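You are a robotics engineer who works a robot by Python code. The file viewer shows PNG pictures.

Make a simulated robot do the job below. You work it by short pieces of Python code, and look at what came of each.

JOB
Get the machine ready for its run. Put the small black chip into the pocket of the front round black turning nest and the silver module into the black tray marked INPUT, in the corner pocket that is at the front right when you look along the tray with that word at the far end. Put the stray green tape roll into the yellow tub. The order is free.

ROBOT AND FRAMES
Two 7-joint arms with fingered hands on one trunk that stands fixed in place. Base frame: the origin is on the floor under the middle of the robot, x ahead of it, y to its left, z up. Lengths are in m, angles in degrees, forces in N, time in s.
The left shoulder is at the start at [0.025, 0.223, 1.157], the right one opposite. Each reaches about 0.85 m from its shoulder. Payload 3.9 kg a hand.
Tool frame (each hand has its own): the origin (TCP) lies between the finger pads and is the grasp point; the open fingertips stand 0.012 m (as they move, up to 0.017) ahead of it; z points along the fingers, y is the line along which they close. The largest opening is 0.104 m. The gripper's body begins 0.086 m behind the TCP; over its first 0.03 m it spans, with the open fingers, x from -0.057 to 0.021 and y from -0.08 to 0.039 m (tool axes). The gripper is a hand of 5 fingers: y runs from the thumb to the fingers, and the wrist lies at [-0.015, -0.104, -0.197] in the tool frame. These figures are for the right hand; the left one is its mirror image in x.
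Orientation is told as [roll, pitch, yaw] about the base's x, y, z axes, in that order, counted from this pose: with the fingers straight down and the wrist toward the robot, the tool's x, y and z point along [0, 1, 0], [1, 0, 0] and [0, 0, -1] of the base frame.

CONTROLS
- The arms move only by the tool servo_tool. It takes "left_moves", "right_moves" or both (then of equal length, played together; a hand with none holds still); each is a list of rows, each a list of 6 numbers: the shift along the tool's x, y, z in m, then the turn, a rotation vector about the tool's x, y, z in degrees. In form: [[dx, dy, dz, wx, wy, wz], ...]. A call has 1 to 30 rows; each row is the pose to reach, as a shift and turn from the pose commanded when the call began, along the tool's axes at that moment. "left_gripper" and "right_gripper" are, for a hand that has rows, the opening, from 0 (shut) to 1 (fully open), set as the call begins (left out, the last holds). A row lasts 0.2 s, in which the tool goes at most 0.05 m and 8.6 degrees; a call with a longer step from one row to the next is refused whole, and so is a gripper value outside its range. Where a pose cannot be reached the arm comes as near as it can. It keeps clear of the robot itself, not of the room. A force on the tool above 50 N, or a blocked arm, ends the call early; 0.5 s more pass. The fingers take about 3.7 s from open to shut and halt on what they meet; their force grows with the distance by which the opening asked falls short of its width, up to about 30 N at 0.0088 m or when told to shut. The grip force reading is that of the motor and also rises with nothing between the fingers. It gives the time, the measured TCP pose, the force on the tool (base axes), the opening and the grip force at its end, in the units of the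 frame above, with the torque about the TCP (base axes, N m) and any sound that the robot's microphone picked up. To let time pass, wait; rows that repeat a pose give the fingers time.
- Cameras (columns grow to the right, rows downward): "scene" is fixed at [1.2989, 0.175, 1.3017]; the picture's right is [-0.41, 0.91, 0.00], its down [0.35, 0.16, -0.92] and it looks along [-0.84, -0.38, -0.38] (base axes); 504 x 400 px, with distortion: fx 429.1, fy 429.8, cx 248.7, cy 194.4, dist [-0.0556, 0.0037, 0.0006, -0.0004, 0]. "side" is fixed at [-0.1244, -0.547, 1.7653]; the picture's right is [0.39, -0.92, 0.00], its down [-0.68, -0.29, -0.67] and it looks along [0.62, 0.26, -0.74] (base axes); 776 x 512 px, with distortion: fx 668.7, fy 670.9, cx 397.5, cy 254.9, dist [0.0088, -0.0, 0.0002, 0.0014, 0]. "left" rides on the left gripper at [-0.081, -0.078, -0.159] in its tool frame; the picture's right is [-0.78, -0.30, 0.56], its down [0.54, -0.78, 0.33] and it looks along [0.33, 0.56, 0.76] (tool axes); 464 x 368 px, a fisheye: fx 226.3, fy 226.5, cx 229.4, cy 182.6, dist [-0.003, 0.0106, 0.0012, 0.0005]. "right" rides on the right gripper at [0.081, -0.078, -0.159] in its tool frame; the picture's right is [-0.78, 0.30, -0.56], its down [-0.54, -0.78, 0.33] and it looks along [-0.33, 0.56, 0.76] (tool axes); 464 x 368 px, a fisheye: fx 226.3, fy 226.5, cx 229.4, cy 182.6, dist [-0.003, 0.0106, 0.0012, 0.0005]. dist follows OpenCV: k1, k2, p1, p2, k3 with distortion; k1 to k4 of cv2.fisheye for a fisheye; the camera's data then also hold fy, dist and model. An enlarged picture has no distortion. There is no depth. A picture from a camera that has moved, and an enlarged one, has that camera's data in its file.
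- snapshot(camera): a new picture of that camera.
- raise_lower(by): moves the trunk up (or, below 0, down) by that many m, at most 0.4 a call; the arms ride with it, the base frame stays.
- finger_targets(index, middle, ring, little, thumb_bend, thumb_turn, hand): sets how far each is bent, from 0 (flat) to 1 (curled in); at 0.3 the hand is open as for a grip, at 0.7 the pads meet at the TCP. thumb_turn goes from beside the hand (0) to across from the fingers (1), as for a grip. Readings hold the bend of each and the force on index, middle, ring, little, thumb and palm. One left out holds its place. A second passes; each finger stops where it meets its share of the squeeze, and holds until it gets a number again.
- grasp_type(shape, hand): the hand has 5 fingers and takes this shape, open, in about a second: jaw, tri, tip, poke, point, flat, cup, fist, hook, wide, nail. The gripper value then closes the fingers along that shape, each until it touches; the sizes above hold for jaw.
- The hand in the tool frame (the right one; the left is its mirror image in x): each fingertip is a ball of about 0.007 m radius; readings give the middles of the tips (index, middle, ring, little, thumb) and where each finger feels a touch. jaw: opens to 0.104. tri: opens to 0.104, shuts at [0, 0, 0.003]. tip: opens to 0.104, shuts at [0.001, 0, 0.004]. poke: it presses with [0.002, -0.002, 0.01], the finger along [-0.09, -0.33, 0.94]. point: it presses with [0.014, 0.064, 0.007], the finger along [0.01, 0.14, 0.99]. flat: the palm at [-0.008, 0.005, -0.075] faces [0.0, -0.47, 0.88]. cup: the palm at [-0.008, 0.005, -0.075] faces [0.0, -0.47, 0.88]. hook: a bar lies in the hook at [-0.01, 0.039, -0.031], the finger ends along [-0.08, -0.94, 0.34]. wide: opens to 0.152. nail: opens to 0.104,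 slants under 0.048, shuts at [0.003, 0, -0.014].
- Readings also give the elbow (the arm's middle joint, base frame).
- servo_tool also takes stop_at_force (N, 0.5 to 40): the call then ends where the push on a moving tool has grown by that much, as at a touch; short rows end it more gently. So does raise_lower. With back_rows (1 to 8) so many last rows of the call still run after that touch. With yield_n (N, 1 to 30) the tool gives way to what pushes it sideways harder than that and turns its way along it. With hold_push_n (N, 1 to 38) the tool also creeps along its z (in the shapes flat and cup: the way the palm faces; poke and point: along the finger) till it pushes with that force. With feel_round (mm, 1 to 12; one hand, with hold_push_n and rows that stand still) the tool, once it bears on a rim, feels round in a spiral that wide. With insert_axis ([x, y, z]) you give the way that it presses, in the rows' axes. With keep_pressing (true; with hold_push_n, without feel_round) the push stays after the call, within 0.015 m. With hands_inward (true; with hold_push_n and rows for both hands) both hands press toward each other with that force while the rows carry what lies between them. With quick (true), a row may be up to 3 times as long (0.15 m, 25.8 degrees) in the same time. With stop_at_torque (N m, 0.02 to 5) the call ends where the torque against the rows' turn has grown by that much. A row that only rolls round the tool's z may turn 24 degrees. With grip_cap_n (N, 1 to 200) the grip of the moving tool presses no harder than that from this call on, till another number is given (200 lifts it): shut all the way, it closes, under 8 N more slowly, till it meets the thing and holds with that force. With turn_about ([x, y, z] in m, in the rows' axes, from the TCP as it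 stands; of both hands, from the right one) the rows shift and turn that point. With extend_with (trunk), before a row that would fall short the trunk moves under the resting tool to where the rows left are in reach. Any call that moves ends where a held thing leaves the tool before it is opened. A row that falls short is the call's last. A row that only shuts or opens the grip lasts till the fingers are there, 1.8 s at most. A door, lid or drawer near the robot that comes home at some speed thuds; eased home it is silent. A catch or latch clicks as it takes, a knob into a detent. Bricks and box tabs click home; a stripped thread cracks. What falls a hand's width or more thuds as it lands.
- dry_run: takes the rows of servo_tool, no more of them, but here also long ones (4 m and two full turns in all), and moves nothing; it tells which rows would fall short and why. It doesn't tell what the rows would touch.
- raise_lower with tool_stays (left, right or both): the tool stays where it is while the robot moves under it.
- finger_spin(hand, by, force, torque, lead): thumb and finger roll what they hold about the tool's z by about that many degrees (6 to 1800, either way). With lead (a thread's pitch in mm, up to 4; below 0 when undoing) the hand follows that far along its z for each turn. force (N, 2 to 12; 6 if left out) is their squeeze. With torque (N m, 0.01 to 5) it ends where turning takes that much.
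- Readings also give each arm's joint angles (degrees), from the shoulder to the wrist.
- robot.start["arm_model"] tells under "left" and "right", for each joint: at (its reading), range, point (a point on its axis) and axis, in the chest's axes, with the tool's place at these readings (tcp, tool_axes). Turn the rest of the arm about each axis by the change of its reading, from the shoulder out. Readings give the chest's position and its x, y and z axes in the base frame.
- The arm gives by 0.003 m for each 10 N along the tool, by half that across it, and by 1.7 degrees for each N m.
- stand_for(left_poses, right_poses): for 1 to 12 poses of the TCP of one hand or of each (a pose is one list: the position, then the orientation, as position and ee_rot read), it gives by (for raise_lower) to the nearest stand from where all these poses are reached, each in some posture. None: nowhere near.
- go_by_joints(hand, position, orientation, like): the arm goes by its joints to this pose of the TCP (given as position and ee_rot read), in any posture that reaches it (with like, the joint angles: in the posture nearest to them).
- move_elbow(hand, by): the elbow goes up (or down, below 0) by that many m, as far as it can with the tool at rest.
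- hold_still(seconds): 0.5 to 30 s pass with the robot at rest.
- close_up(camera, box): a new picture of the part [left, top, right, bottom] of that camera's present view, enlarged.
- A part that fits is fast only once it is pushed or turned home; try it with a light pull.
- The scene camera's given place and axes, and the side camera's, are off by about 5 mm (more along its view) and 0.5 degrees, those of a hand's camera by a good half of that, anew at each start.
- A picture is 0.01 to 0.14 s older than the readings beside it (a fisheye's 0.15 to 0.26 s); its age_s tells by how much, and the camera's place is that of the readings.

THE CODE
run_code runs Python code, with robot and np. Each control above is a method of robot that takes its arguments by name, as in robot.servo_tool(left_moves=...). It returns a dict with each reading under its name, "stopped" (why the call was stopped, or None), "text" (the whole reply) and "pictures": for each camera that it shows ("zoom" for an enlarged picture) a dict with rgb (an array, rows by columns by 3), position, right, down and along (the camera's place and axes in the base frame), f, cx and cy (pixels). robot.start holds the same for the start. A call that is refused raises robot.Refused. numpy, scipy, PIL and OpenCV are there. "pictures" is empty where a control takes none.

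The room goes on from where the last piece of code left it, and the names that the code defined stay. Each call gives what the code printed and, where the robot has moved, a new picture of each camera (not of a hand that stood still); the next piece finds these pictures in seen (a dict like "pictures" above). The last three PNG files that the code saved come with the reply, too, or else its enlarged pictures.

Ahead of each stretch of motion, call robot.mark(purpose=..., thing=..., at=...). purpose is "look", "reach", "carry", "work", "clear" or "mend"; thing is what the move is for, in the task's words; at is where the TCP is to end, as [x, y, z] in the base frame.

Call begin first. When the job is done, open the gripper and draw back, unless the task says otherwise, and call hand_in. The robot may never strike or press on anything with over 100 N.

Request:
begin()

```text
The code runs in /workdir/runs/start0.
clock: 0.0
left_position: [0.3683, 0.0432, 1.272]
left_ee_rot: [-0.1, 0.0, 0.0]
left_force: [-0.7, 0.1, 0.4]
left_ft_torque: [0.01, -0.03, 0.0]
left_width: 0.1037
left_grasp_force: 0.2
left_shape: jaw
left_bend: [0.3, 0.3, 0.3, 0.3, 0.3, 0.97]
left_finger forces: [0.1, 0.0, 0.0, 0.0, 0.0, 0.0]
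left_fingertips: [[-0.0062, 0.058, 0.0032], [0.0109, 0.0587, 0.0046], [0.0271, 0.0604, 0.0004], [0.0427, 0.0572, -0.0185], [-0.0002, -0.0594, 0.0017]]
left_joint angles: [131.5, 24.1, -72.4, 102.9, -84.4, 107.5, -100.1]
left_elbow: [0.2626, 0.3395, 1.3533]
right_position: [0.3567, -0.2525, 1.2861]
right_ee_rot: [0.2, 0.0, 0.0]
right_force: [0.0, 1.1, 1.4]
right_ft_torque: [-0.02, -0.01, 0.0]
right_width: 0.1035
right_grasp_force: 0.1
right_shape: jaw
right_bend: [0.3, 0.3, 0.3, 0.3, 0.3, 0.97]
right_finger forces: [0.1, 0.1, 0.1, 0.0, 0.0, 0.1]
right_fingertips: [[0.0063, 0.0578, 0.0019], [-0.0111, 0.059, 0.0037], [-0.0279, 0.0585, -0.0004], [-0.043, 0.0572, -0.0197], [0.0001, -0.059, 0.0019]]
right_joint angles: [125.7, 54.3, -60.8, 108.7, -83.8, 115.2, -124.8]
right_elbow: [0.1911, -0.4785, 1.2744]
trunk travel left (down, up): [-0.273, 0.118]
chest position: [-0.0144, -0.0012, 1.1582]
chest axes: [[0.9986, 0.0001, -0.0523], [0.0, 1.0, 0.001], [0.0523, -0.001, 0.9986]]
at 0 s; pictures: scene, right, left, side
```

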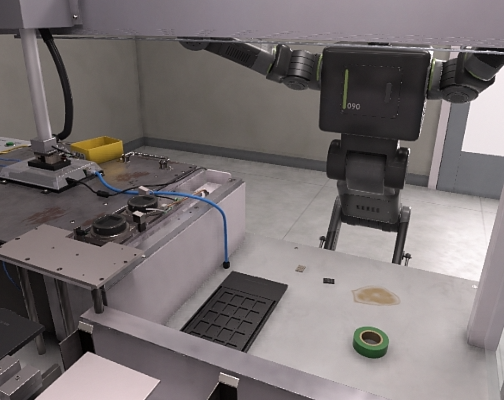

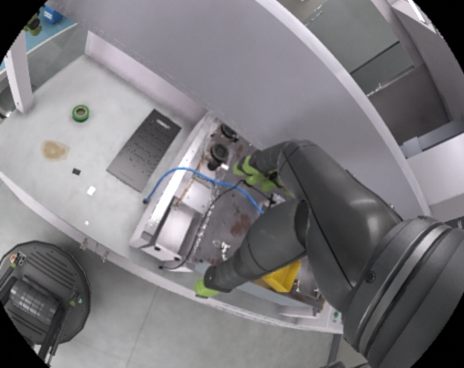

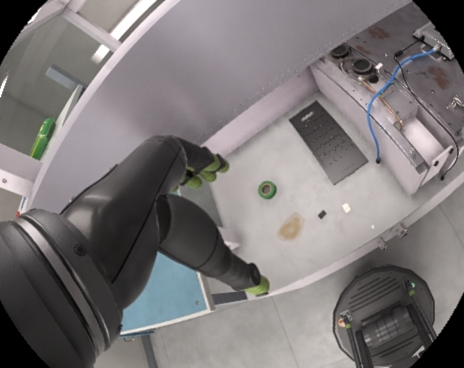

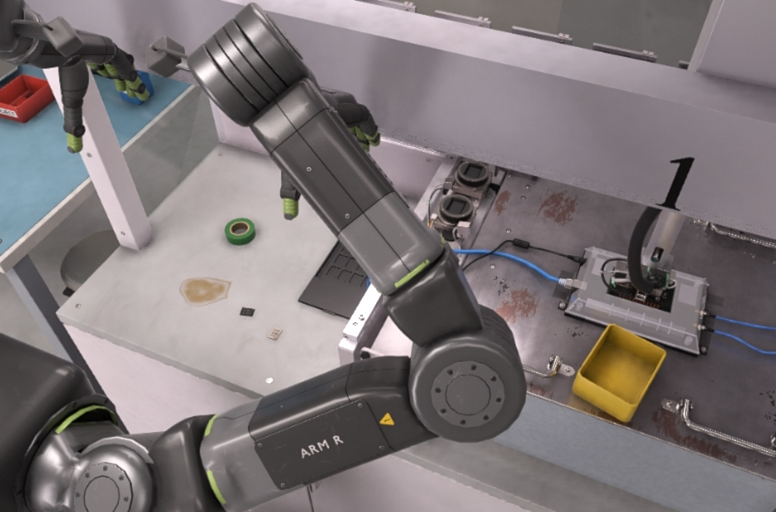

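```python
import numpy as np, cv2
from PIL import Image
print(robot.start.keys())
for k,p in robot.start['pictures'].items():
    print(k,{a:(b if a!='rgb' else b.shape) for a,b in p.items()})
print(robot.start['arm_model'])
Z={}
def cu(cam,box,name):
    r=robot.close_up(camera=cam,box=box)
    p=r['pictures']['zoom']; Z[name]=p
    Image.fromarray(p['rgb']).save(name+'.png')
    print(name,{a:(b if a!='rgb' else b.shape) for a,b in p.items()})
    return p
cu('scene',[170,240,400,370],'sc_a');
cu('side',[210,200,370,360],'si_a');
cu('side',[410,140,530,260],'si_nest');
```

```text
dict_keys(['stopped', 'text', 'clock', 'left_position', 'left_ee_rot', 'left_force', 'left_ft_torque', 'left_width', 'left_grasp_force', 'left_shape', 'left_bend', 'left_finger forces', 'left_fingertips', 'left_joint angles', 'left_elbow', 'right_position', 'right_ee_rot', 'right_force', 'right_ft_torque', 'right_width', 'right_grasp_force', 'right_shape', 'right_bend', 'right_finger forces', 'right_fingertips', 'right_joint angles', 'right_elbow', 'trunk travel left (down, up)', 'chest position', 'chest axes', 'pictures', 'arm_model'])
scene {'position': array([1.2989, 0.175 , 1.3017]), 'right': array([-0.4103,  0.912 ,  0.    ]), 'down': array([ 0.3506,  0.1577, -0.9231]), 'along': array([-0.8419, -0.3787, -0.3845]), 'f': 429.1, 'cx': 248.7, 'cy': 194.4, 'fy': 429.8, 'dist': array([-0.0556,  0.0037,  0.0006, -0.0004,  0.    ]), 'model': 'radial', 'age_s': 0.062, 'rgb': (400, 504, 3)}
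right {'position': array([ 0.2776, -0.1719,  1.4454]), 'right': array([ 0.295 , -0.7766,  0.5567]), 'down': array([-0.7776, -0.5337, -0.3325]), 'along': array([ 0.5553, -0.3348, -0.7613]), 'f': 226.3, 'cx': 229.4, 'cy': 182.6, 'fy': 226.5, 'dist': array([-0.003 ,  0.0106,  0.0012,  0.0005]), 'model': 'fisheye', 'age_s': 0.17, 'rgb': (368, 464, 3)}
left {'position': array([ 0.2896, -0.0373,  1.4313]), 'right': array([-0.297 , -0.7759, -0.5566]), 'down': array([-0.7769,  0.5353, -0.3317]), 'along': array([ 0.5553,  0.3338, -0.7618]), 'f': 226.3, 'cx': 229.4, 'cy': 182.6, 'fy': 226.5, 'dist': array([-0.003 ,  0.0106,  0.0012,  0.0005]), 'model': 'fisheye', 'age_s': 0.234, 'rgb': (368, 464, 3)}
side {'position': array([-0.1244, -0.547 ,  1.7653]), 'right': array([ 0.387 , -0.9221,  0.    ]), 'down': array([-0.6823, -0.2863, -0.6727]), 'along': array([ 0.6203,  0.2603, -0.7399]), 'f': 668.7, 'cx': 397.5, 'cy': 254.9, 'fy': 670.9, 'dist': array([ 0.0088, -0.    ,  0.0002,  0.0014,  0.    ]), 'model': 'radial', 'age_s': 0.121, 'rgb': (512, 776, 3)}
{'left': {'at': [131.51, 24.08, -72.36, 102.86, -84.36, 107.45, -100.13], 'range': [[-66.0, 170.0], [-23.0, 147.0], [-147.0, 147.0], [2.0, 144.0], [-164.0, 164.0], [-115.0, 115.0], [-172.0, 172.0]], 'point': [[0.0393, 0.1547, 0.0004], [0.0393, 0.2242, 0.0004], [0.1065, 0.2644, 0.0598], [0.265, 0.3407, 0.2083], [0.2725, 0.2539, 0.255], [0.2593, 0.0609, 0.3247], [0.2946, 0.0609, 0.2825]], 'axis': [[-0.0001, -1.0, 0.001], [-0.6631, 0.0008, 0.7485], [-0.6834, -0.4086, -0.605], [0.7245, -0.2774, -0.631], [0.0643, 0.9387, -0.3388], [0.7542, 0.1766, 0.6325], [-0.6427, 0.001, 0.7661]], 'slides': [False, False, False, False, False, False, False], 'tcp': [0.3739, 0.0457, 0.1332], 'tool_axes': [[0.0001, 1.0, -0.0012], [0.9986, 0.0, 0.0522], [0.0522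, -0.0012, -0.9986]]}, 'right': {'at': [125.71, 54.32, -60.81, 108.71, -83.79, 115.16, -124.78], 'range': [[-66.0, 170.0], [-23.0, 147.0], [-147.0, 147.0], [2.0, 144.0], [-164.0, 164.0], [-115.0, 115.0], [-172.0, 172.0]], 'point': [[0.0393, -0.1524, 0.0007], [0.0393, -0.2219, 0.0008], [0.0858, -0.3017, 0.0344], [0.2002, -0.4777, 0.1289], [0.223, -0.4178, 0.2042], [0.2484, -0.2649, 0.3393], [0.2837, -0.265, 0.2972]], 'axis': [[-0.0001, -1.0, 0.001], [0.5842, -0.0008, -0.8116], [0.4734, -0.8119, 0.3416], [-0.8315, -0.2839, 0.4775], [0.1235, 0.7436, 0.6572], [-0.6283, 0.5712, -0.5282], [0.6427, -0.0015, -0.7661]], 'slides': [False, False, False, False, False, False, False], 'tcp': [0.363, -0.2502, 0.1478], 'tool_axes': [[0.0016, 1.0, -0.0006], [0.9986, -0.0015, 0.0522], [0.0522, -0.0007, -0.9986]]}}
sc_a {'position': array([1.2989, 0.175 , 1.3017]), 'right': array([-0.4103,  0.912 ,  0.    ]), 'down': array([ 0.3506,  0.1577, -0.9231]), 'along': array([-0.8419, -0.3787, -0.3845]), 'f': 926.9, 'cx': 171.6, 'cy': -44.0, 'age_s': 0.062, 'rgb': (396, 504, 3)}
si_a {'position': array([-0.1244, -0.547 ,  1.7653]), 'right': array([ 0.387 , -0.9221,  0.    ]), 'down': array([-0.6823, -0.2863, -0.6727]), 'along': array([ 0.6203,  0.2603, -0.7399]), 'f': 2151.2, 'cx': 734.0, 'cy': 176.1, 'age_s': 0.121, 'rgb': (513, 776, 3)}
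si_nest {'position': array([-0.1244, -0.547 ,  1.7653]), 'right': array([ 0.387 , -0.9221,  0.    ]), 'down': array([-0.6823, -0.2863, -0.6727]), 'along': array([ 0.6203,  0.2603, -0.7399]), 'f': 2870.2, 'cx': 77.0, 'cy': 491.3, 'age_s': 0.121, 'rgb': (513, 776, 3)}
at 0 s; pictures: sc_a.png, si_a.png, si_nest.png
```

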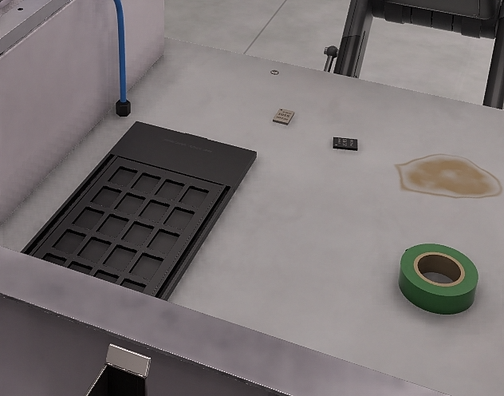

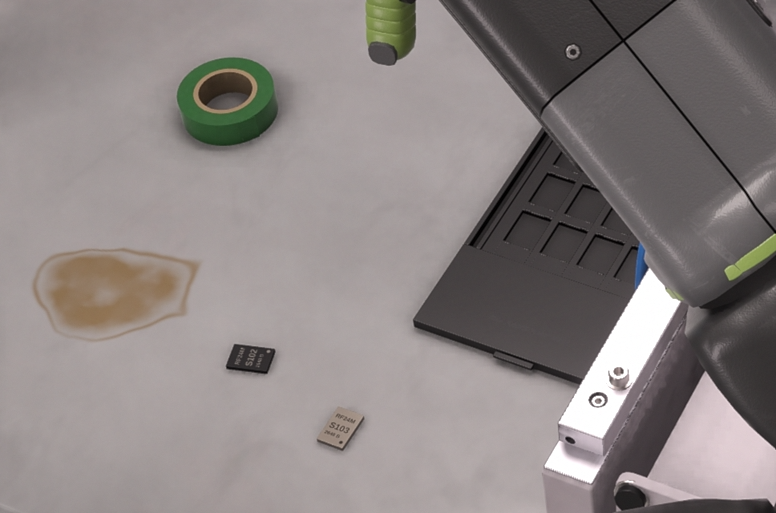

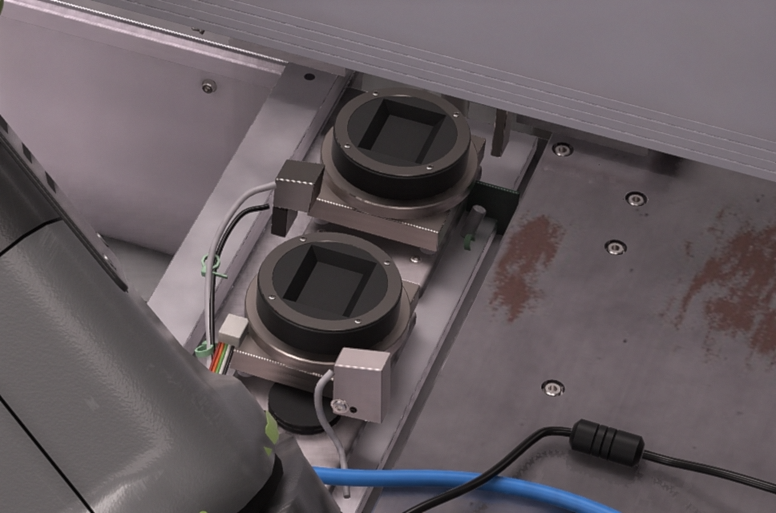

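```python
cu('left',[270,85,390,195],'l_tray');
cu('right',[90,95,200,205],'r_tray');
cu('scene',[70,175,190,255],'sc_nest');
```

```text
l_tray {'position': array([ 0.2896, -0.0373,  1.4313]), 'right': array([-0.297 , -0.7759, -0.5566]), 'down': array([-0.7769,  0.5353, -0.3317]), 'along': array([ 0.5553,  0.3338, -0.7618]), 'f': 620.0, 'cx': -112.7, 'cy': 386.4, 'age_s': 0.234, 'rgb': (464, 464, 3)}
r_tray {'position': array([ 0.2776, -0.1719,  1.4454]), 'right': array([ 0.295 , -0.7766,  0.5567]), 'down': array([-0.7776, -0.5337, -0.3325]), 'along': array([ 0.5553, -0.3348, -0.7613]), 'f': 747.8, 'cx': 561.9, 'cy': 365.7, 'age_s': 0.17, 'rgb': (464, 464, 3)}
sc_nest {'position': array([1.2989, 0.175 , 1.3017]), 'right': array([-0.4103,  0.912 ,  0.    ]), 'down': array([ 0.3506,  0.1577, -0.9231]), 'along': array([-0.8419, -0.3787, -0.3845]), 'f': 1774.8, 'cx': 746.8, 'cy': 112.0, 'age_s': 0.062, 'rgb': (396, 504, 3)}
at 0 s; pictures: l_tray.png, r_tray.png, sc_nest.png
```

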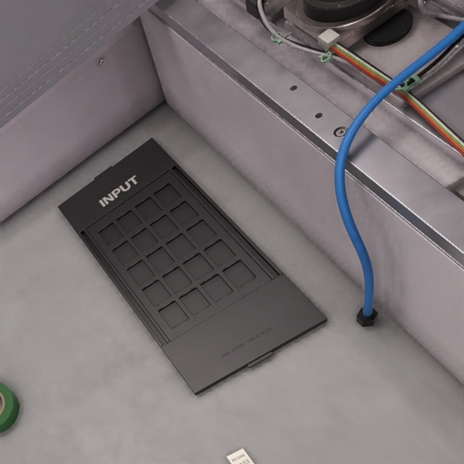

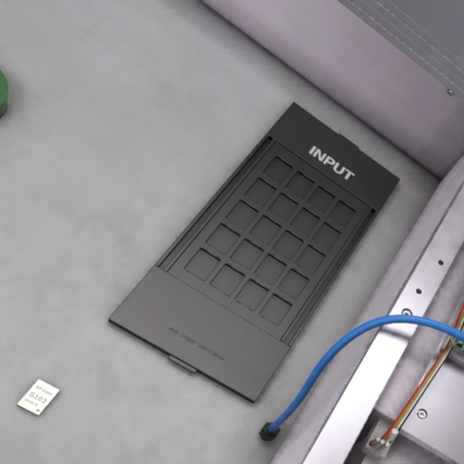

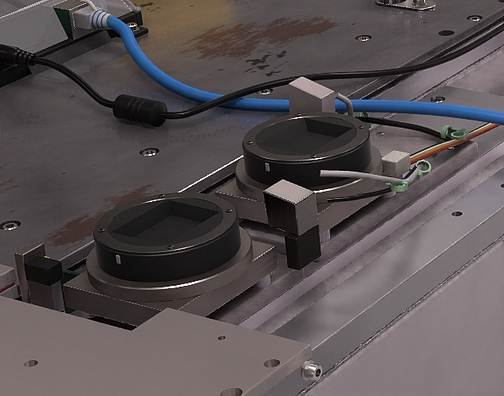

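```python
def ray(p,u,v):
    if 'dist' in p:
        K=np.array([[p['f'],0,p['cx']],[0,p['fy'],p['cy']],[0,0,1]])
        pt=np.array([[[u,v]]],float)
        if p['model']=='fisheye': x,y=cv2.fisheye.undistortPoints(pt,K,np.array(p['dist'],float))[0,0]
        else: x,y=cv2.undistortPoints(pt,K,np.array(p['dist'],float))[0,0]
    else:
        x=(u-p['cx'])/p['f']; y=(v-p['cy'])/p['f']
    d=x*np.array(p['right'])+y*np.array(p['down'])+np.array(p['along'])
    return np.array(p['position'],float),d/np.linalg.norm(d)
def proj(p,X):
    X=np.atleast_2d(X)-p['position']
    c=np.stack([X@p['right'],X@p['down'],X@p['along']],1)
    if 'dist' in p:
        K=np.array([[p['f'],0,p['cx']],[0,p['fy'],p['cy']],[0,0,1]])
        if p['model']=='fisheye': return cv2.fisheye.projectPoints(c[:,None,:],np.zeros(3),np.zeros(3),K,np.array(p['dist'],float))[0][:,0]
        return cv2.projectPoints(c,np.zeros(3),np.zeros(3),K,np.array(p['dist'],float))[0][:,0]
    return np.stack([c[:,0]/c[:,2]*p['f']+p['cx'],c[:,1]/c[:,2]*p['f']+p['cy']],1)
def tri(*obs):
    A=np.zeros((3,3));b=np.zeros(3);R=[]
    for p,u,v in obs:
        if isinstance(p,str): p=Z[p]
        o,d=ray(p,u,v);M=np.eye(3)-np.outer(d,d);A+=M;b+=M@o;R.append((o,M))
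    X=np.linalg.solve(A,b)
    return X,[round(float(np.linalg.norm(M@(X-o))),4) for o,M in R]
def onz(p,u,v,z):
    if isinstance(p,str): p=Z[p]
    o,d=ray(p,u,v);return o+d*(z-o[2])/d[2]
np.set_printoptions(precision=4,suppress=True,linewidth=150)
S=robot.start['pictures']
print('chip',tri(('sc_a',345,143),('si_a',251,358),(S['left'],322,215),(S['right'],76.5,171.5)))
print('mod',tri(('sc_a',284,116),('si_a',341,428),('r_tray',38,397),(S['left'],346,208)))
print('tape',tri(('sc_a',439,267),('si_a',226,92),(S['left'],267,188),(S['right'],80,112)))
print('nest front',tri(('sc_nest',305,135),('si_nest',330,278)))
print('nest back',tri(('sc_nest',166,222),('si_nest',402,130)))
print('tray NL',tri(('sc_a',256,152),('si_a',414,320),('l_tray',194,392),('r_tray',108,319)))
print('tray NR',tri(('sc_a',136,122),('l_tray',327,319),('r_tray',254,401)))
print('tray FL',tri(('l_tray',58,206),('r_tray',294,102)))
print('tray FR',tri(('l_tray',152,138),('r_tray',399,178)))
print('tub',tri((S['scene'],96,142),(S['side'],622,365)))
cu('side',[230,290,300,350],'si_b');
cu('scene',[280,250,350,300],'sc_b');
cu('side',[420,180,490,240],'si_nest2');
```

```text
chip (array([0.4851, 0.0115, 0.7553]), [0.0055, 0.0071, 0.0009, 0.004])
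mod (array([ 0.4623, -0.0623,  0.7549]), [0.005, 0.0074, 0.0027, 0.0025])
tape (array([0.6556, 0.1308, 0.7738]), [0.0039, 0.0075, 0.0055, 0.0042])
nest front (array([ 0.6891, -0.3202,  0.9728]), [0.0045, 0.0045])
nest back (array([ 0.7874, -0.3174,  0.9721]), [0.0041, 0.0041])
tray NL (array([ 0.5453, -0.0655,  0.7601]), [0.0048, 0.0076, 0.0032, 0.0025])
tray NR (array([ 0.5476, -0.2017,  0.7608]), [0.0025, 0.0011, 0.0024])
tray FL (array([ 0.8582, -0.0662,  0.7674]), [0.0009, 0.0009])
tray FR (array([ 0.8531, -0.1985,  0.7732]), [0.0013, 0.0013])
tub (array([ 0.462 , -0.6389,  0.9924]), [0.007, 0.007])
si_b {'position': array([-0.1244, -0.547 ,  1.7653]), 'right': array([ 0.387 , -0.9221,  0.    ]), 'down': array([-0.6823, -0.2863, -0.6727]), 'along': array([ 0.6203,  0.2603, -0.7399]), 'f': 5736.4, 'cx': 1525.0, 'cy': -300.2, 'age_s': 0.121, 'rgb': (513, 776, 3)}
sc_b {'position': array([1.2989, 0.175 , 1.3017]), 'right': array([-0.4103,  0.912 ,  0.    ]), 'down': array([ 0.3506,  0.1577, -0.9231]), 'along': array([-0.8419, -0.3787, -0.3845]), 'f': 3060.8, 'cx': -223.4, 'cy': -379.1, 'age_s': 0.062, 'rgb': (396, 504, 3)}
si_nest2 {'position': array([-0.1244, -0.547 ,  1.7653]), 'right': array([ 0.387 , -0.9221,  0.    ]), 'down': array([-0.6823, -0.2863, -0.6727]), 'along': array([ 0.6203,  0.2603, -0.7399]), 'f': 5736.4, 'cx': -105.0, 'cy': 640.0, 'age_s': 0.121, 'rgb': (513, 776, 3)}
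at 0 s; pictures: si_b.png, sc_b.png, si_nest2.png
```

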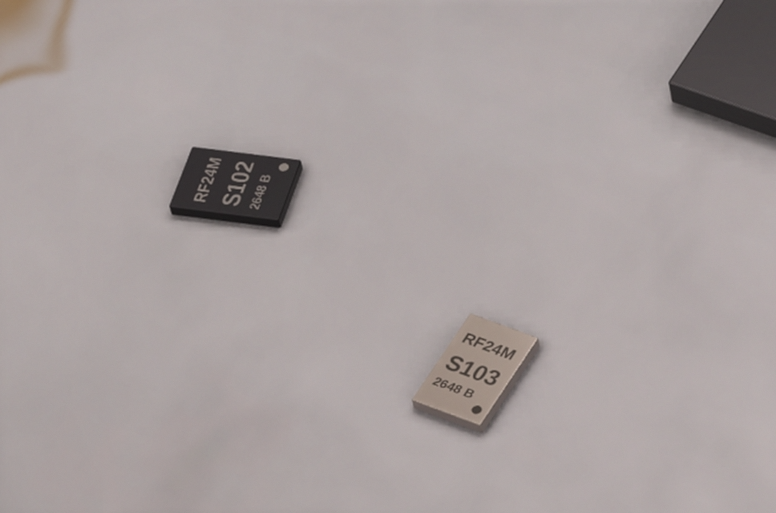

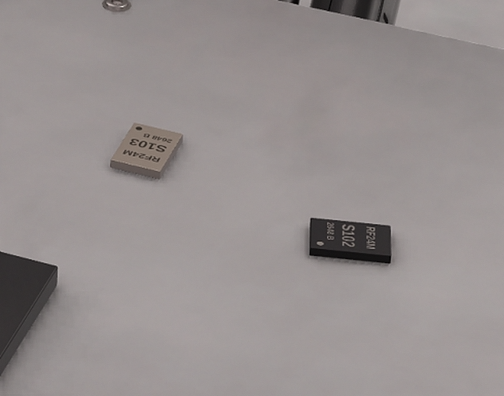

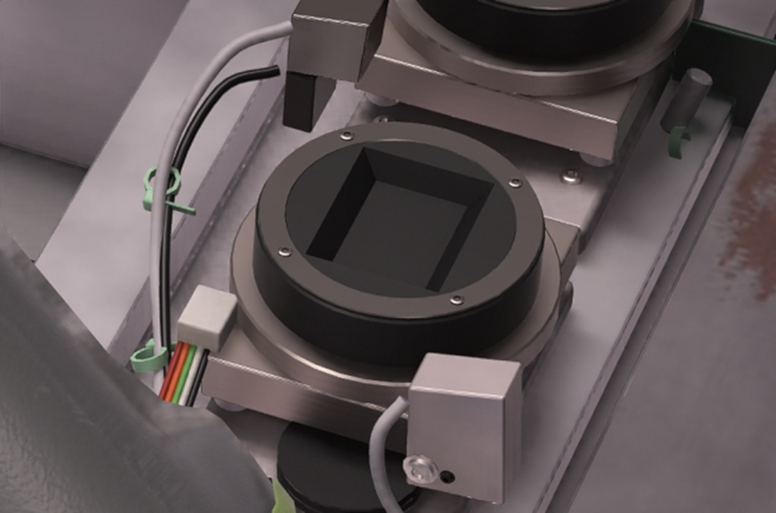

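```python
cu('left',[305,185,385,245],'l_b');
cu('right',[55,155,115,235],'r_b');
cu('right',[195,115,255,175],'r_nest');
```

```text
l_b {'position': array([ 0.2896, -0.0373,  1.4313]), 'right': array([-0.297 , -0.7759, -0.5566]), 'down': array([-0.7769,  0.5353, -0.3317]), 'along': array([ 0.5553,  0.3338, -0.7618]), 'f': 929.8, 'cx': -323.1, 'cy': 69.0, 'age_s': 0.234, 'rgb': (464, 464, 3)}
r_b {'position': array([ 0.2776, -0.1719,  1.4454]), 'right': array([ 0.295 , -0.7766,  0.5567]), 'down': array([-0.7776, -0.5337, -0.3325]), 'along': array([ 0.5553, -0.3348, -0.7613]), 'f': 1028.5, 'cx': 1026.0, 'cy': 158.2, 'age_s': 0.17, 'rgb': (464, 464, 3)}
r_nest {'position': array([ 0.2776, -0.1719,  1.4454]), 'right': array([ 0.295 , -0.7766,  0.5567]), 'down': array([-0.7776, -0.5337, -0.3325]), 'along': array([ 0.5553, -0.3348, -0.7613]), 'f': 1677.4, 'cx': 266.2, 'cy': 520.3, 'age_s': 0.17, 'rgb': (464, 464, 3)}
at 0 s; pictures: l_b.png, r_b.png, r_nest.png
```

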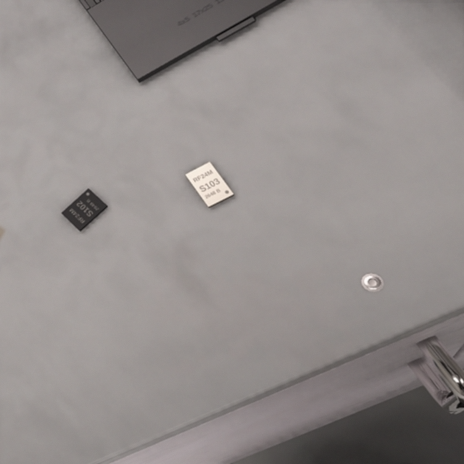

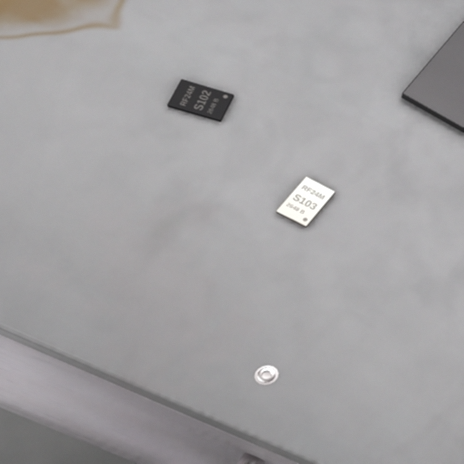

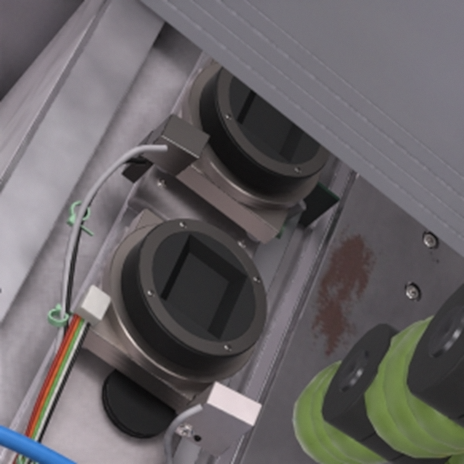

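```python
cu('left',[325,35,390,95],'l_nest');
cu('side',[540,300,720,440],'si_tub');
cu('scene',[50,115,180,185],'sc_tub');
```

```text
l_nest {'position': array([ 0.2896, -0.0373,  1.4313]), 'right': array([-0.297 , -0.7759, -0.5566]), 'down': array([-0.7769,  0.5353, -0.3317]), 'along': array([ 0.5553,  0.3338, -0.7618]), 'f': 816.8, 'cx': -388.7, 'cy': 801.1, 'age_s': 0.234, 'rgb': (464, 464, 3)}
si_tub {'position': array([-0.1244, -0.547 ,  1.7653]), 'right': array([ 0.387 , -0.9221,  0.    ]), 'down': array([-0.6823, -0.2863, -0.6727]), 'along': array([ 0.6203,  0.2603, -0.7399]), 'f': 2461.4, 'cx': -464.8, 'cy': -164.8, 'age_s': 0.121, 'rgb': (513, 776, 3)}
sc_tub {'position': array([1.2989, 0.175 , 1.3017]), 'right': array([-0.4103,  0.912 ,  0.    ]), 'down': array([ 0.3506,  0.1577, -0.9231]), 'along': array([-0.8419, -0.3787, -0.3845]), 'f': 1630.2, 'cx': 765.1, 'cy': 368.3, 'age_s': 0.062, 'rgb': (396, 504, 3)}
at 0 s; pictures: l_nest.png, si_tub.png, sc_tub.png
```

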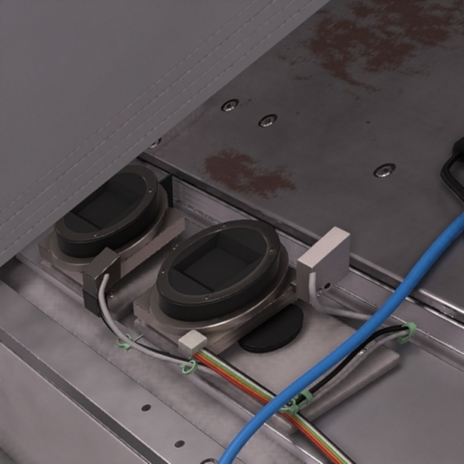

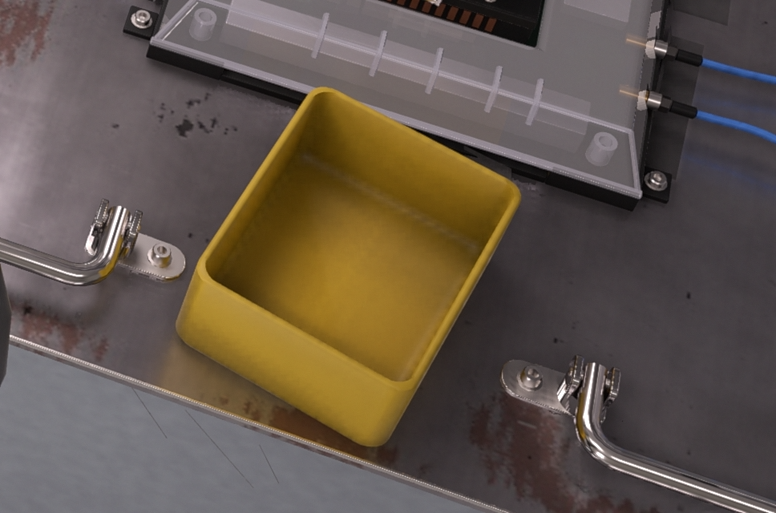

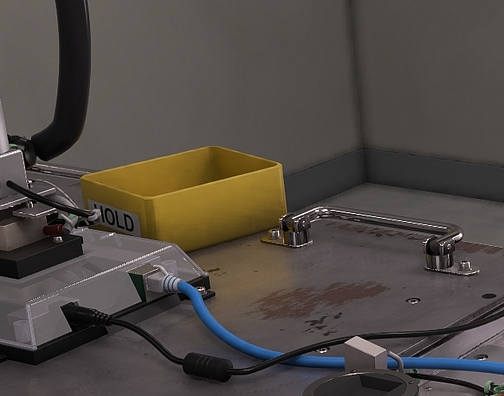

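```python
def crops(items,name,half=24,scale=6,cols=4,gain=1.0):
    tiles=[]
    for it in items:
        p,u,v=it[:3]
        nm=p if isinstance(p,str) else ''
        if isinstance(p,str): p=Z[p]
        n=2*half*scale
        M=np.array([[scale,0,n/2-u*scale],[0,scale,n/2-v*scale]],float)
        t=cv2.warpAffine(p['rgb'],M,(n,n),flags=cv2.INTER_CUBIC)
        if gain!=1.0: t=(255*(t/255.)**(1/gain)).astype(np.uint8)
        t=np.ascontiguousarray(t);c=n//2
        for a,b in (((c-14,c),(c-5,c)),((c+5,c),(c+14,c)),((c,c-14),(c,c-5)),((c,c+5),(c,c+14))): cv2.line(t,a,b,(255,0,0),1)
        cv2.putText(t,f'{nm} {u:.1f},{v:.1f}',(3,12),0,0.4,(0,255,255),1)
        tiles.append(t)
    while len(tiles)%cols: tiles.append(np.zeros_like(tiles[0]))
    im=np.vstack([np.hstack(tiles[i:i+cols]) for i in range(0,len(tiles),cols)])
    Image.fromarray(im).save(name+'.png')
def big(p,name,box=None,scale=2,gain=1.0,pts=None):
    if isinstance(p,str): p=Z[p]
    h,w=p['rgb'].shape[:2]
    if box is None: box=[0,0,w,h]
    M=np.array([[scale,0,-box[0]*scale],[0,scale,-box[1]*scale]],float)
    t=cv2.warpAffine(p['rgb'],M,(int((box[2]-box[0])*scale),int((box[3]-box[1])*scale)),flags=cv2.INTER_CUBIC)
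    if gain!=1.0: t=(255*(t/255.)**(1/gain)).astype(np.uint8)
    t=np.ascontiguousarray(t)
    if pts is not None:
        for u,v in pts:
            cv2.drawMarker(t,(int(round((u-box[0])*scale)),int(round((v-box[1])*scale))),(255,0,0),cv2.MARKER_CROSS,7,1)
    Image.fromarray(t).save(name+'.png')
for k in S: Z['S'+k]=S[k]
big('l_nest','a',[120,180,340,360],4,1.6)
big('sc_nest','b',[200,60,420,220],4,1.6)
big('r_nest','c',[90,190,290,400],4,1.6)
```

```text
at 0 s; pictures: a.png, b.png, c.png
```

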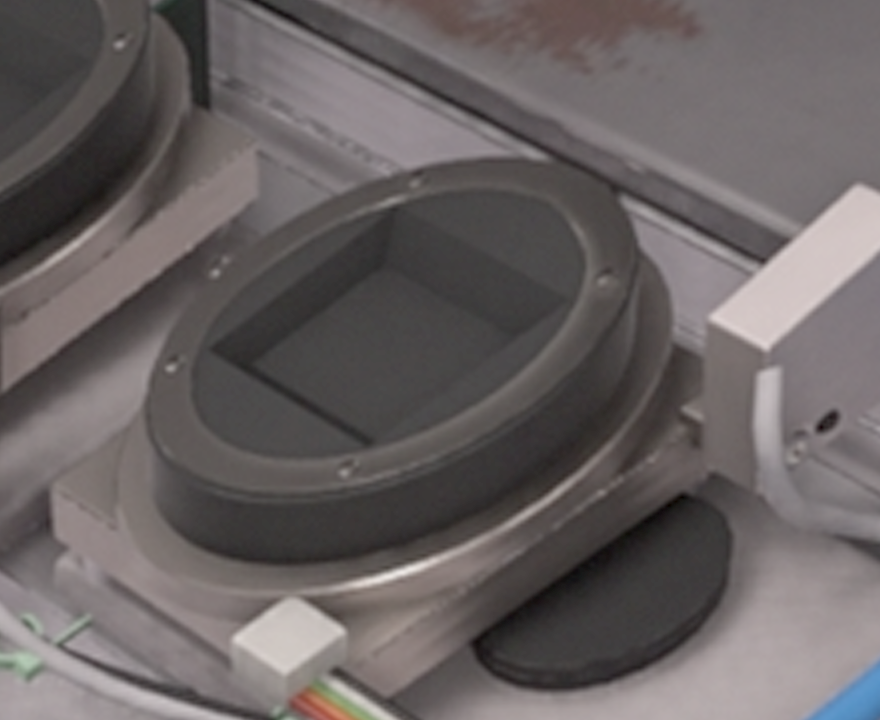

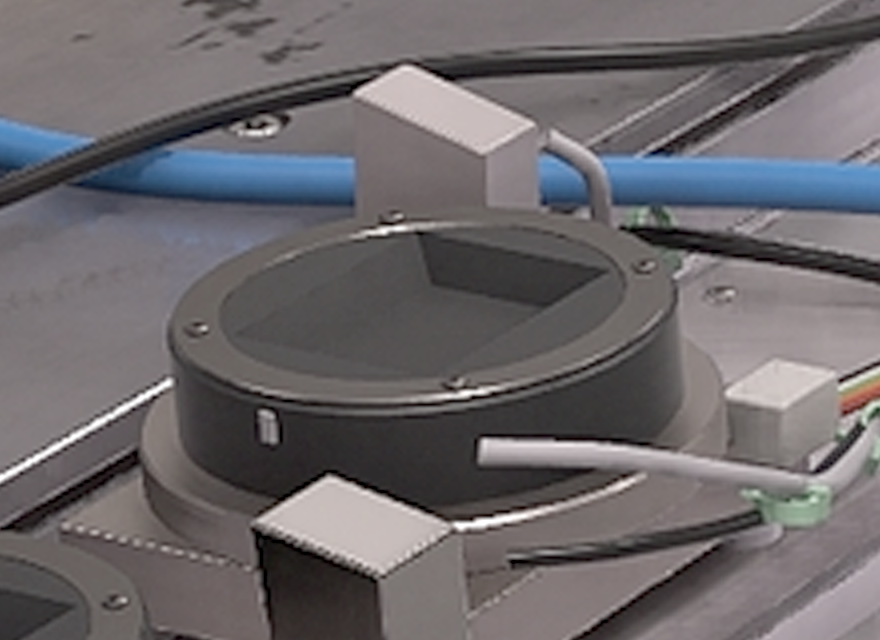

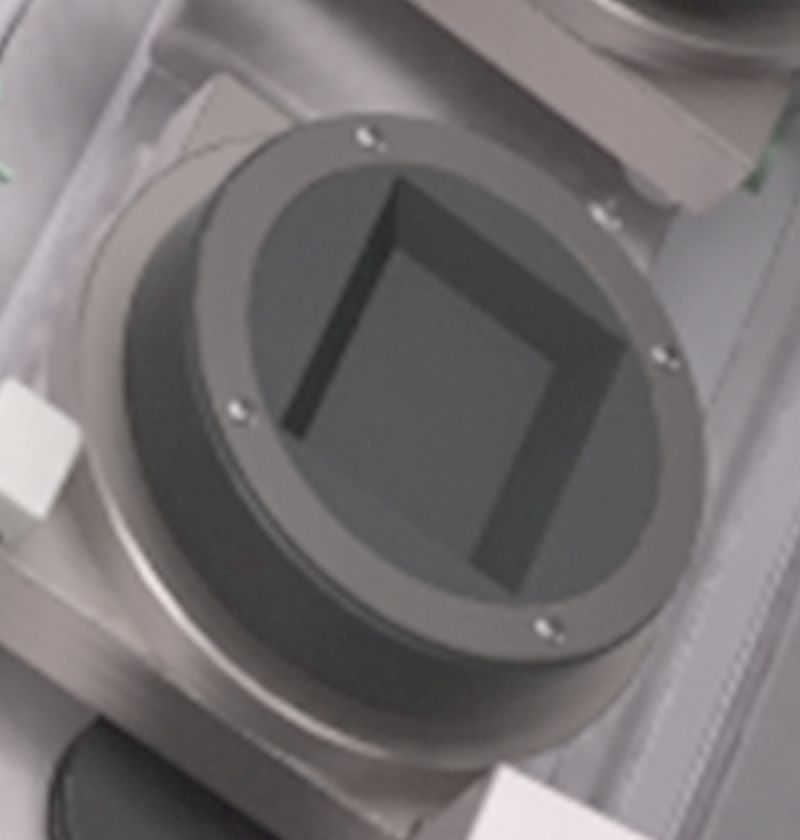

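```python
from scipy.spatial.transform import Rotation as Rot
from scipy.optimize import least_squares
CAM={}
def camof(n):
    if n in CAM: return CAM[n]
    if n[0]=='S': return n[1:]
    return {'sc':'scene','si':'side','l':'left','r':'right'}[n.split('_')[0]]
A_=lambda u,v:('l_nest',120+u/4,180+v/4)
B_=lambda u,v:('sc_nest',200+u/4,60+v/4)
C_=lambda u,v:('r_nest',90+u/4,190+v/4)
OBS={
'chipdot':[('si_b',284,167),('sc_b',320,244),('l_b',88,194),('r_b',226,96)],
'moddot':[('si_b',476,410),('sc_b',139,129),('l_b',227,192),('r_b',305,219)],
'tscrew':[('sc_a',275,72),('l_b',372,282),('r_b',266,375)],
'trayNL':[('si_b',669,82),('sc_b',58,266),('l_b',138,79),('r_b',402,94)],
'trayNR':[('sc_a',136,122),('l_tray',327,319),('r_tray',254,401)],
'trayFL':[('l_tray',58,206),('r_tray',294,102)],
'trayFR':[('l_tray',152,138),('r_tray',399,178)],
'nsFL':[('si_nest2',347,135),A_(174,365),B_(457,383),C_(370,138)],
'nsFR':[('si_nest2',515,182),A_(419,180),B_(197,329),C_(666,356)],
'nsNL':[('si_nest2',285,252),A_(349,469),B_(645,265),C_(241,411)],
'nsNR':[('si_nest2',457,300),A_(605,279),B_(391,218),C_(549,629)],
'npFL':[('si_nest2',365,147),A_(209,348),C_(399,176)],
'npFR':[('si_nest2',495,183),A_(398,205),B_(234,335),C_(627,345)],
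'npNL':[('si_nest2',306,254),B_(612,270),C_(281,428)],
'npNR':[('si_nest2',439,292),A_(572,299),B_(416,233),C_(517,596)],
'nbFL':[('si_nest2',375,180),A_(248,366),C_(399,246)],
'nbFR':[('si_nest2',468,206),A_(383,265),C_(558,364)],
'nbNR':[A_(512,335),B_(433,284),C_(470,558)],
'ds1':[('si_nest',636,199),('r_nest',430,240),('l_nest',230,105)],
'ds2':[('si_nest',616,247),('r_nest',412,291),('l_nest',267,121)],
'ds3':[('si_nest',553,388),('l_nest',384,171)],
'sens1':[('si_nest2',408,388),A_(767,350),B_(536,124),C_(500,765)],
}
del OBS['sens1']
CORR={c:np.zeros(6) for c in ['scene','side','left','right']}
def corr(n,C=None):
    C=C or CORR
    p=Z[n];c=C[camof(n)]
    R=np.stack([p['right'],p['down'],p['along']],1).astype(float)
    U,_,Vt=np.linalg.svd(R);R=U@Vt
    R2=R@Rot.from_rotvec(c[3:]).as_matrix()
    q=dict(p);q['position']=np.array(p['position'])+R@c[:3];q['right'],q['down'],q['along']=R2.T
    return q
def BA(OBS,extra=None,show=True):
    names=list(OBS);cams=list(CORR)
    X0=np.array([tri(*[(corr(n),u,v) for n,u,v in OBS[k]])[0] for k in names])
    def res(x,ret=False):
        C={c:x[6*i:6*i+6] for i,c in enumerate(cams)}
        X=x[24:].reshape(-1,3);r=[];cache={};det={}
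        for k,Xk in zip(names,X):
            for n,u,v in OBS[k]:
                if n not in cache: cache[n]=corr(n,C)
                q=cache[n]
                e=proj(q,Xk)[0]-[u,v]
                dist=np.linalg.norm(Xk-q['position'])
                s=np.hypot(0.8,q['f']*(0.0003/dist if camof(n) in('left','right') else 0.0001/dist))
                r+=list(e/s);det.setdefault(k,[]).append((n,np.round(e,1).tolist()))
        for c in cams:
            s=np.array([.004,.004,.007]+[np.radians(.4)]*3)*(1 if c in('scene','side') else .55)
            r+=list(C[c]/s)
        if extra: r+=list(extra(dict(zip(names,X)),C))
        return (C,dict(zip(names,X)),det) if ret else np.array(r)
    x0=np.concatenate([np.concatenate([CORR[c] for c in cams]),X0.ravel()])
    s=least_squares(res,x0,loss='soft_l1',f_scale=2,x_scale=0.001)
    C,X,det=res(s.x,True)
    CORR.update(C)
    if show:
        for c in cams: print(c,C[c][:3]*1000,np.degrees(C[c][3:]))
        for k in names: print(k,X[k],det[k])
    return X
def ex(X,C):
    r=[]
    for g in (['trayNL','trayNR','trayFL','trayFR'],['nsFL','nsFR','nsNL','nsNR'],['ds1','ds2','ds3'],['npFL','npFR','npNL','npNR'],['nbFL','nbFR','nbNR']):
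        z=np.array([X[k][2] for k in g]);r+=list((z-z.mean())/0.0003)
    return r
P=BA(OBS,ex)
```

```text
scene [-0.6437 -0.5791 -2.6063] [ 0.1941  0.2875 -0.0955]
side [ 1.4697 -4.21    1.9607] [ 0.1545  0.1651 -0.2978]
left [ 0.7973  1.7378 -0.2733] [ 0.1227 -0.0966  0.0651]
right [ 0.1583 -0.1575  0.4449] [-0.0902 -0.0518 -0.1027]
chipdot [0.4933 0.0033 0.7604] [('si_b', [0.2, 0.0]), ('sc_b', [0.2, -0.0]), ('l_b', [-0.1, -0.5]), ('r_b', [-0.4, 0.3])]
moddot [ 0.4528 -0.0686  0.7607] [('si_b', [0.2, -0.1]), ('sc_b', [0.2, 0.0]), ('l_b', [-0.1, -0.1]), ('r_b', [-0.2, 0.5])]
tscrew [ 0.3723 -0.1025  0.7585] [('sc_a', [-0.3, -0.0]), ('l_b', [0.1, 0.3]), ('r_b', [-0.0, -0.3])]
trayNL [ 0.5447 -0.0654  0.7649] [('si_b', [-0.4, 0.3]), ('sc_b', [-0.4, 0.1]), ('l_b', [-0.0, 0.3]), ('r_b', [0.5, -0.8])]
trayNR [ 0.5447 -0.2     0.7648] [('sc_a', [0.7, -0.5]), ('l_tray', [-0.3, -0.5]), ('r_tray', [0.4, 0.3])]
trayFL [ 0.8591 -0.0661  0.7649] [('l_tray', [0.1, 0.0]), ('r_tray', [-0.0, -0.1])]
trayFR [ 0.8589 -0.1996  0.7649] [('l_tray', [-0.7, -0.0]), ('r_tray', [0.2, 0.7])]
nsFL [ 0.7095 -0.3009  0.9784] [('si_nest2', [-0.2, 0.2]), ('l_nest', [-0.1, 0.0]), ('sc_nest', [-0.3, -0.2]), ('r_nest', [0.3, -0.4])]
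nsFR [ 0.7097 -0.3368  0.9785] [('si_nest2', [0.2, 0.2]), ('l_nest', [-0.3, -0.1]), ('sc_nest', [0.3, 0.1]), ('r_nest', [-0.0, -0.2])]
nsNL [ 0.6725 -0.3013  0.9784] [('si_nest2', [0.1, -0.2]), ('l_nest', [0.0, 0.2]), ('sc_nest', [0.4, 0.2]), ('r_nest', [0.7, 0.2])]
nsNR [ 0.6731 -0.3371  0.9784] [('si_nest2', [0.0, -0.3]), ('l_nest', [0.4, -0.2]), ('sc_nest', [0.6, 0.4]), ('r_nest', [0.4, 0.0])]
npFL [ 0.7082 -0.3053  0.9779] [('si_nest2', [-0.1, -0.0]), ('l_nest', [0.1, 0.3]), ('r_nest', [0.4, 0.0])]
npFR [ 0.7083 -0.333   0.978 ] [('si_nest2', [-0.1, 0.2]), ('l_nest', [-0.0, 0.3]), ('sc_nest', [-0.3, -0.0]), ('r_nest', [0.3, -0.2])]
npNL [ 0.6741 -0.3052  0.9779] [('si_nest2', [0.0, 0.1]), ('sc_nest', [-0.1, -0.2]), ('r_nest', [-0.2, -0.3])]
npNR [ 0.6743 -0.333   0.9779] [('si_nest2', [0.1, 0.0]), ('l_nest', [-0.5, 0.2]), ('sc_nest', [-0.0, -0.3]), ('r_nest', [0.2, 0.4])]
nbFL [ 0.7047 -0.3091  0.9733] [('si_nest2', [0.1, -0.4]), ('l_nest', [0.8, -0.1]), ('r_nest', [-1.1, 0.0])]
nbFR [ 0.7049 -0.3289  0.9732] [('si_nest2', [-0.1, -0.4]), ('l_nest', [0.5, -0.1]), ('r_nest', [-0.3, 0.3])]
nbNR [ 0.6784 -0.3284  0.9735] [('l_nest', [0.3, 0.9]), ('sc_nest', [-0.7, 0.1]), ('r_nest', [-0.5, -0.2])]
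ds1 [ 0.8158 -0.4145  0.9526] [('si_nest', [0.2, 0.2]), ('r_nest', [-0.3, 0.0]), ('l_nest', [-0.3, -0.0])]
ds2 [ 0.7835 -0.4146  0.9525] [('si_nest', [-0.2, 0.2]), ('r_nest', [-0.1, -0.2]), ('l_nest', [-0.0, -0.6])]
ds3 [ 0.6935 -0.414   0.9525] [('si_nest', [-0.2, 0.2]), ('l_nest', [-0.2, -0.4])]
at 0 s; pictures: none, as the robot has not moved
```

```python
def T(*obs): return tri(*[(corr(n),u,v) for n,u,v in obs])
def OZ(n,u,v,z): return onz(corr(n),u,v,z)
def cuq(cam,box,name,save=True):
    r=robot.close_up(camera=cam,box=[int(b) for b in box]);p=r['pictures']['zoom'];Z[name]=p;CAM[name]=cam
    if save: Image.fromarray(p['rgb']).save(name+'.png')
    return p
cuq('scene',[195,275,275,335],'sc_tr',False)
cuq('right',[118,145,158,185],'r_tr',False)
cuq('left',[320,135,360,175],'l_tr',False)
big('sc_tr','a',None,2,1.8);big('r_tr','b',None,2,1.5);big('l_tr','c',None,2,1.5)
for nm,pts in (('chip',[(192,147),(302,159),(280,219),(170,206)]),('mod',[(471,313),(538,337),(481,426),(413,401)])):
    q=np.array([OZ('si_b',u,v,0.7605) for u,v in pts]);print(nm,q,q.mean(0))
    e=np.roll(q,-1,0)-q;print(np.linalg.norm(e,axis=1),np.degrees(np.arctan2(e[:,1],e[:,0])))
```

```text
chip [[ 0.4901  0.0249  0.7605]
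 [ 0.4967  0.0008  0.7605]
 [ 0.4805 -0.0034  0.7605]
 [ 0.4741  0.0206  0.7605]] [0.4854 0.0107 0.7605]
[0.025  0.0168 0.0249 0.0165] [ -74.5817 -165.4479  104.8664   15.0316]
mod [[ 0.4747 -0.0546  0.7605]
 [ 0.4748 -0.0711  0.7605]
 [ 0.4497 -0.0715  0.7605]
 [ 0.4496 -0.0549  0.7605]] [ 0.4622 -0.063   0.7605]
[0.0165 0.0252 0.0166 0.0251] [ -89.6898 -179.0988   90.1027    0.638 ]
at 0 s; pictures: a.png, b.png, c.png
```

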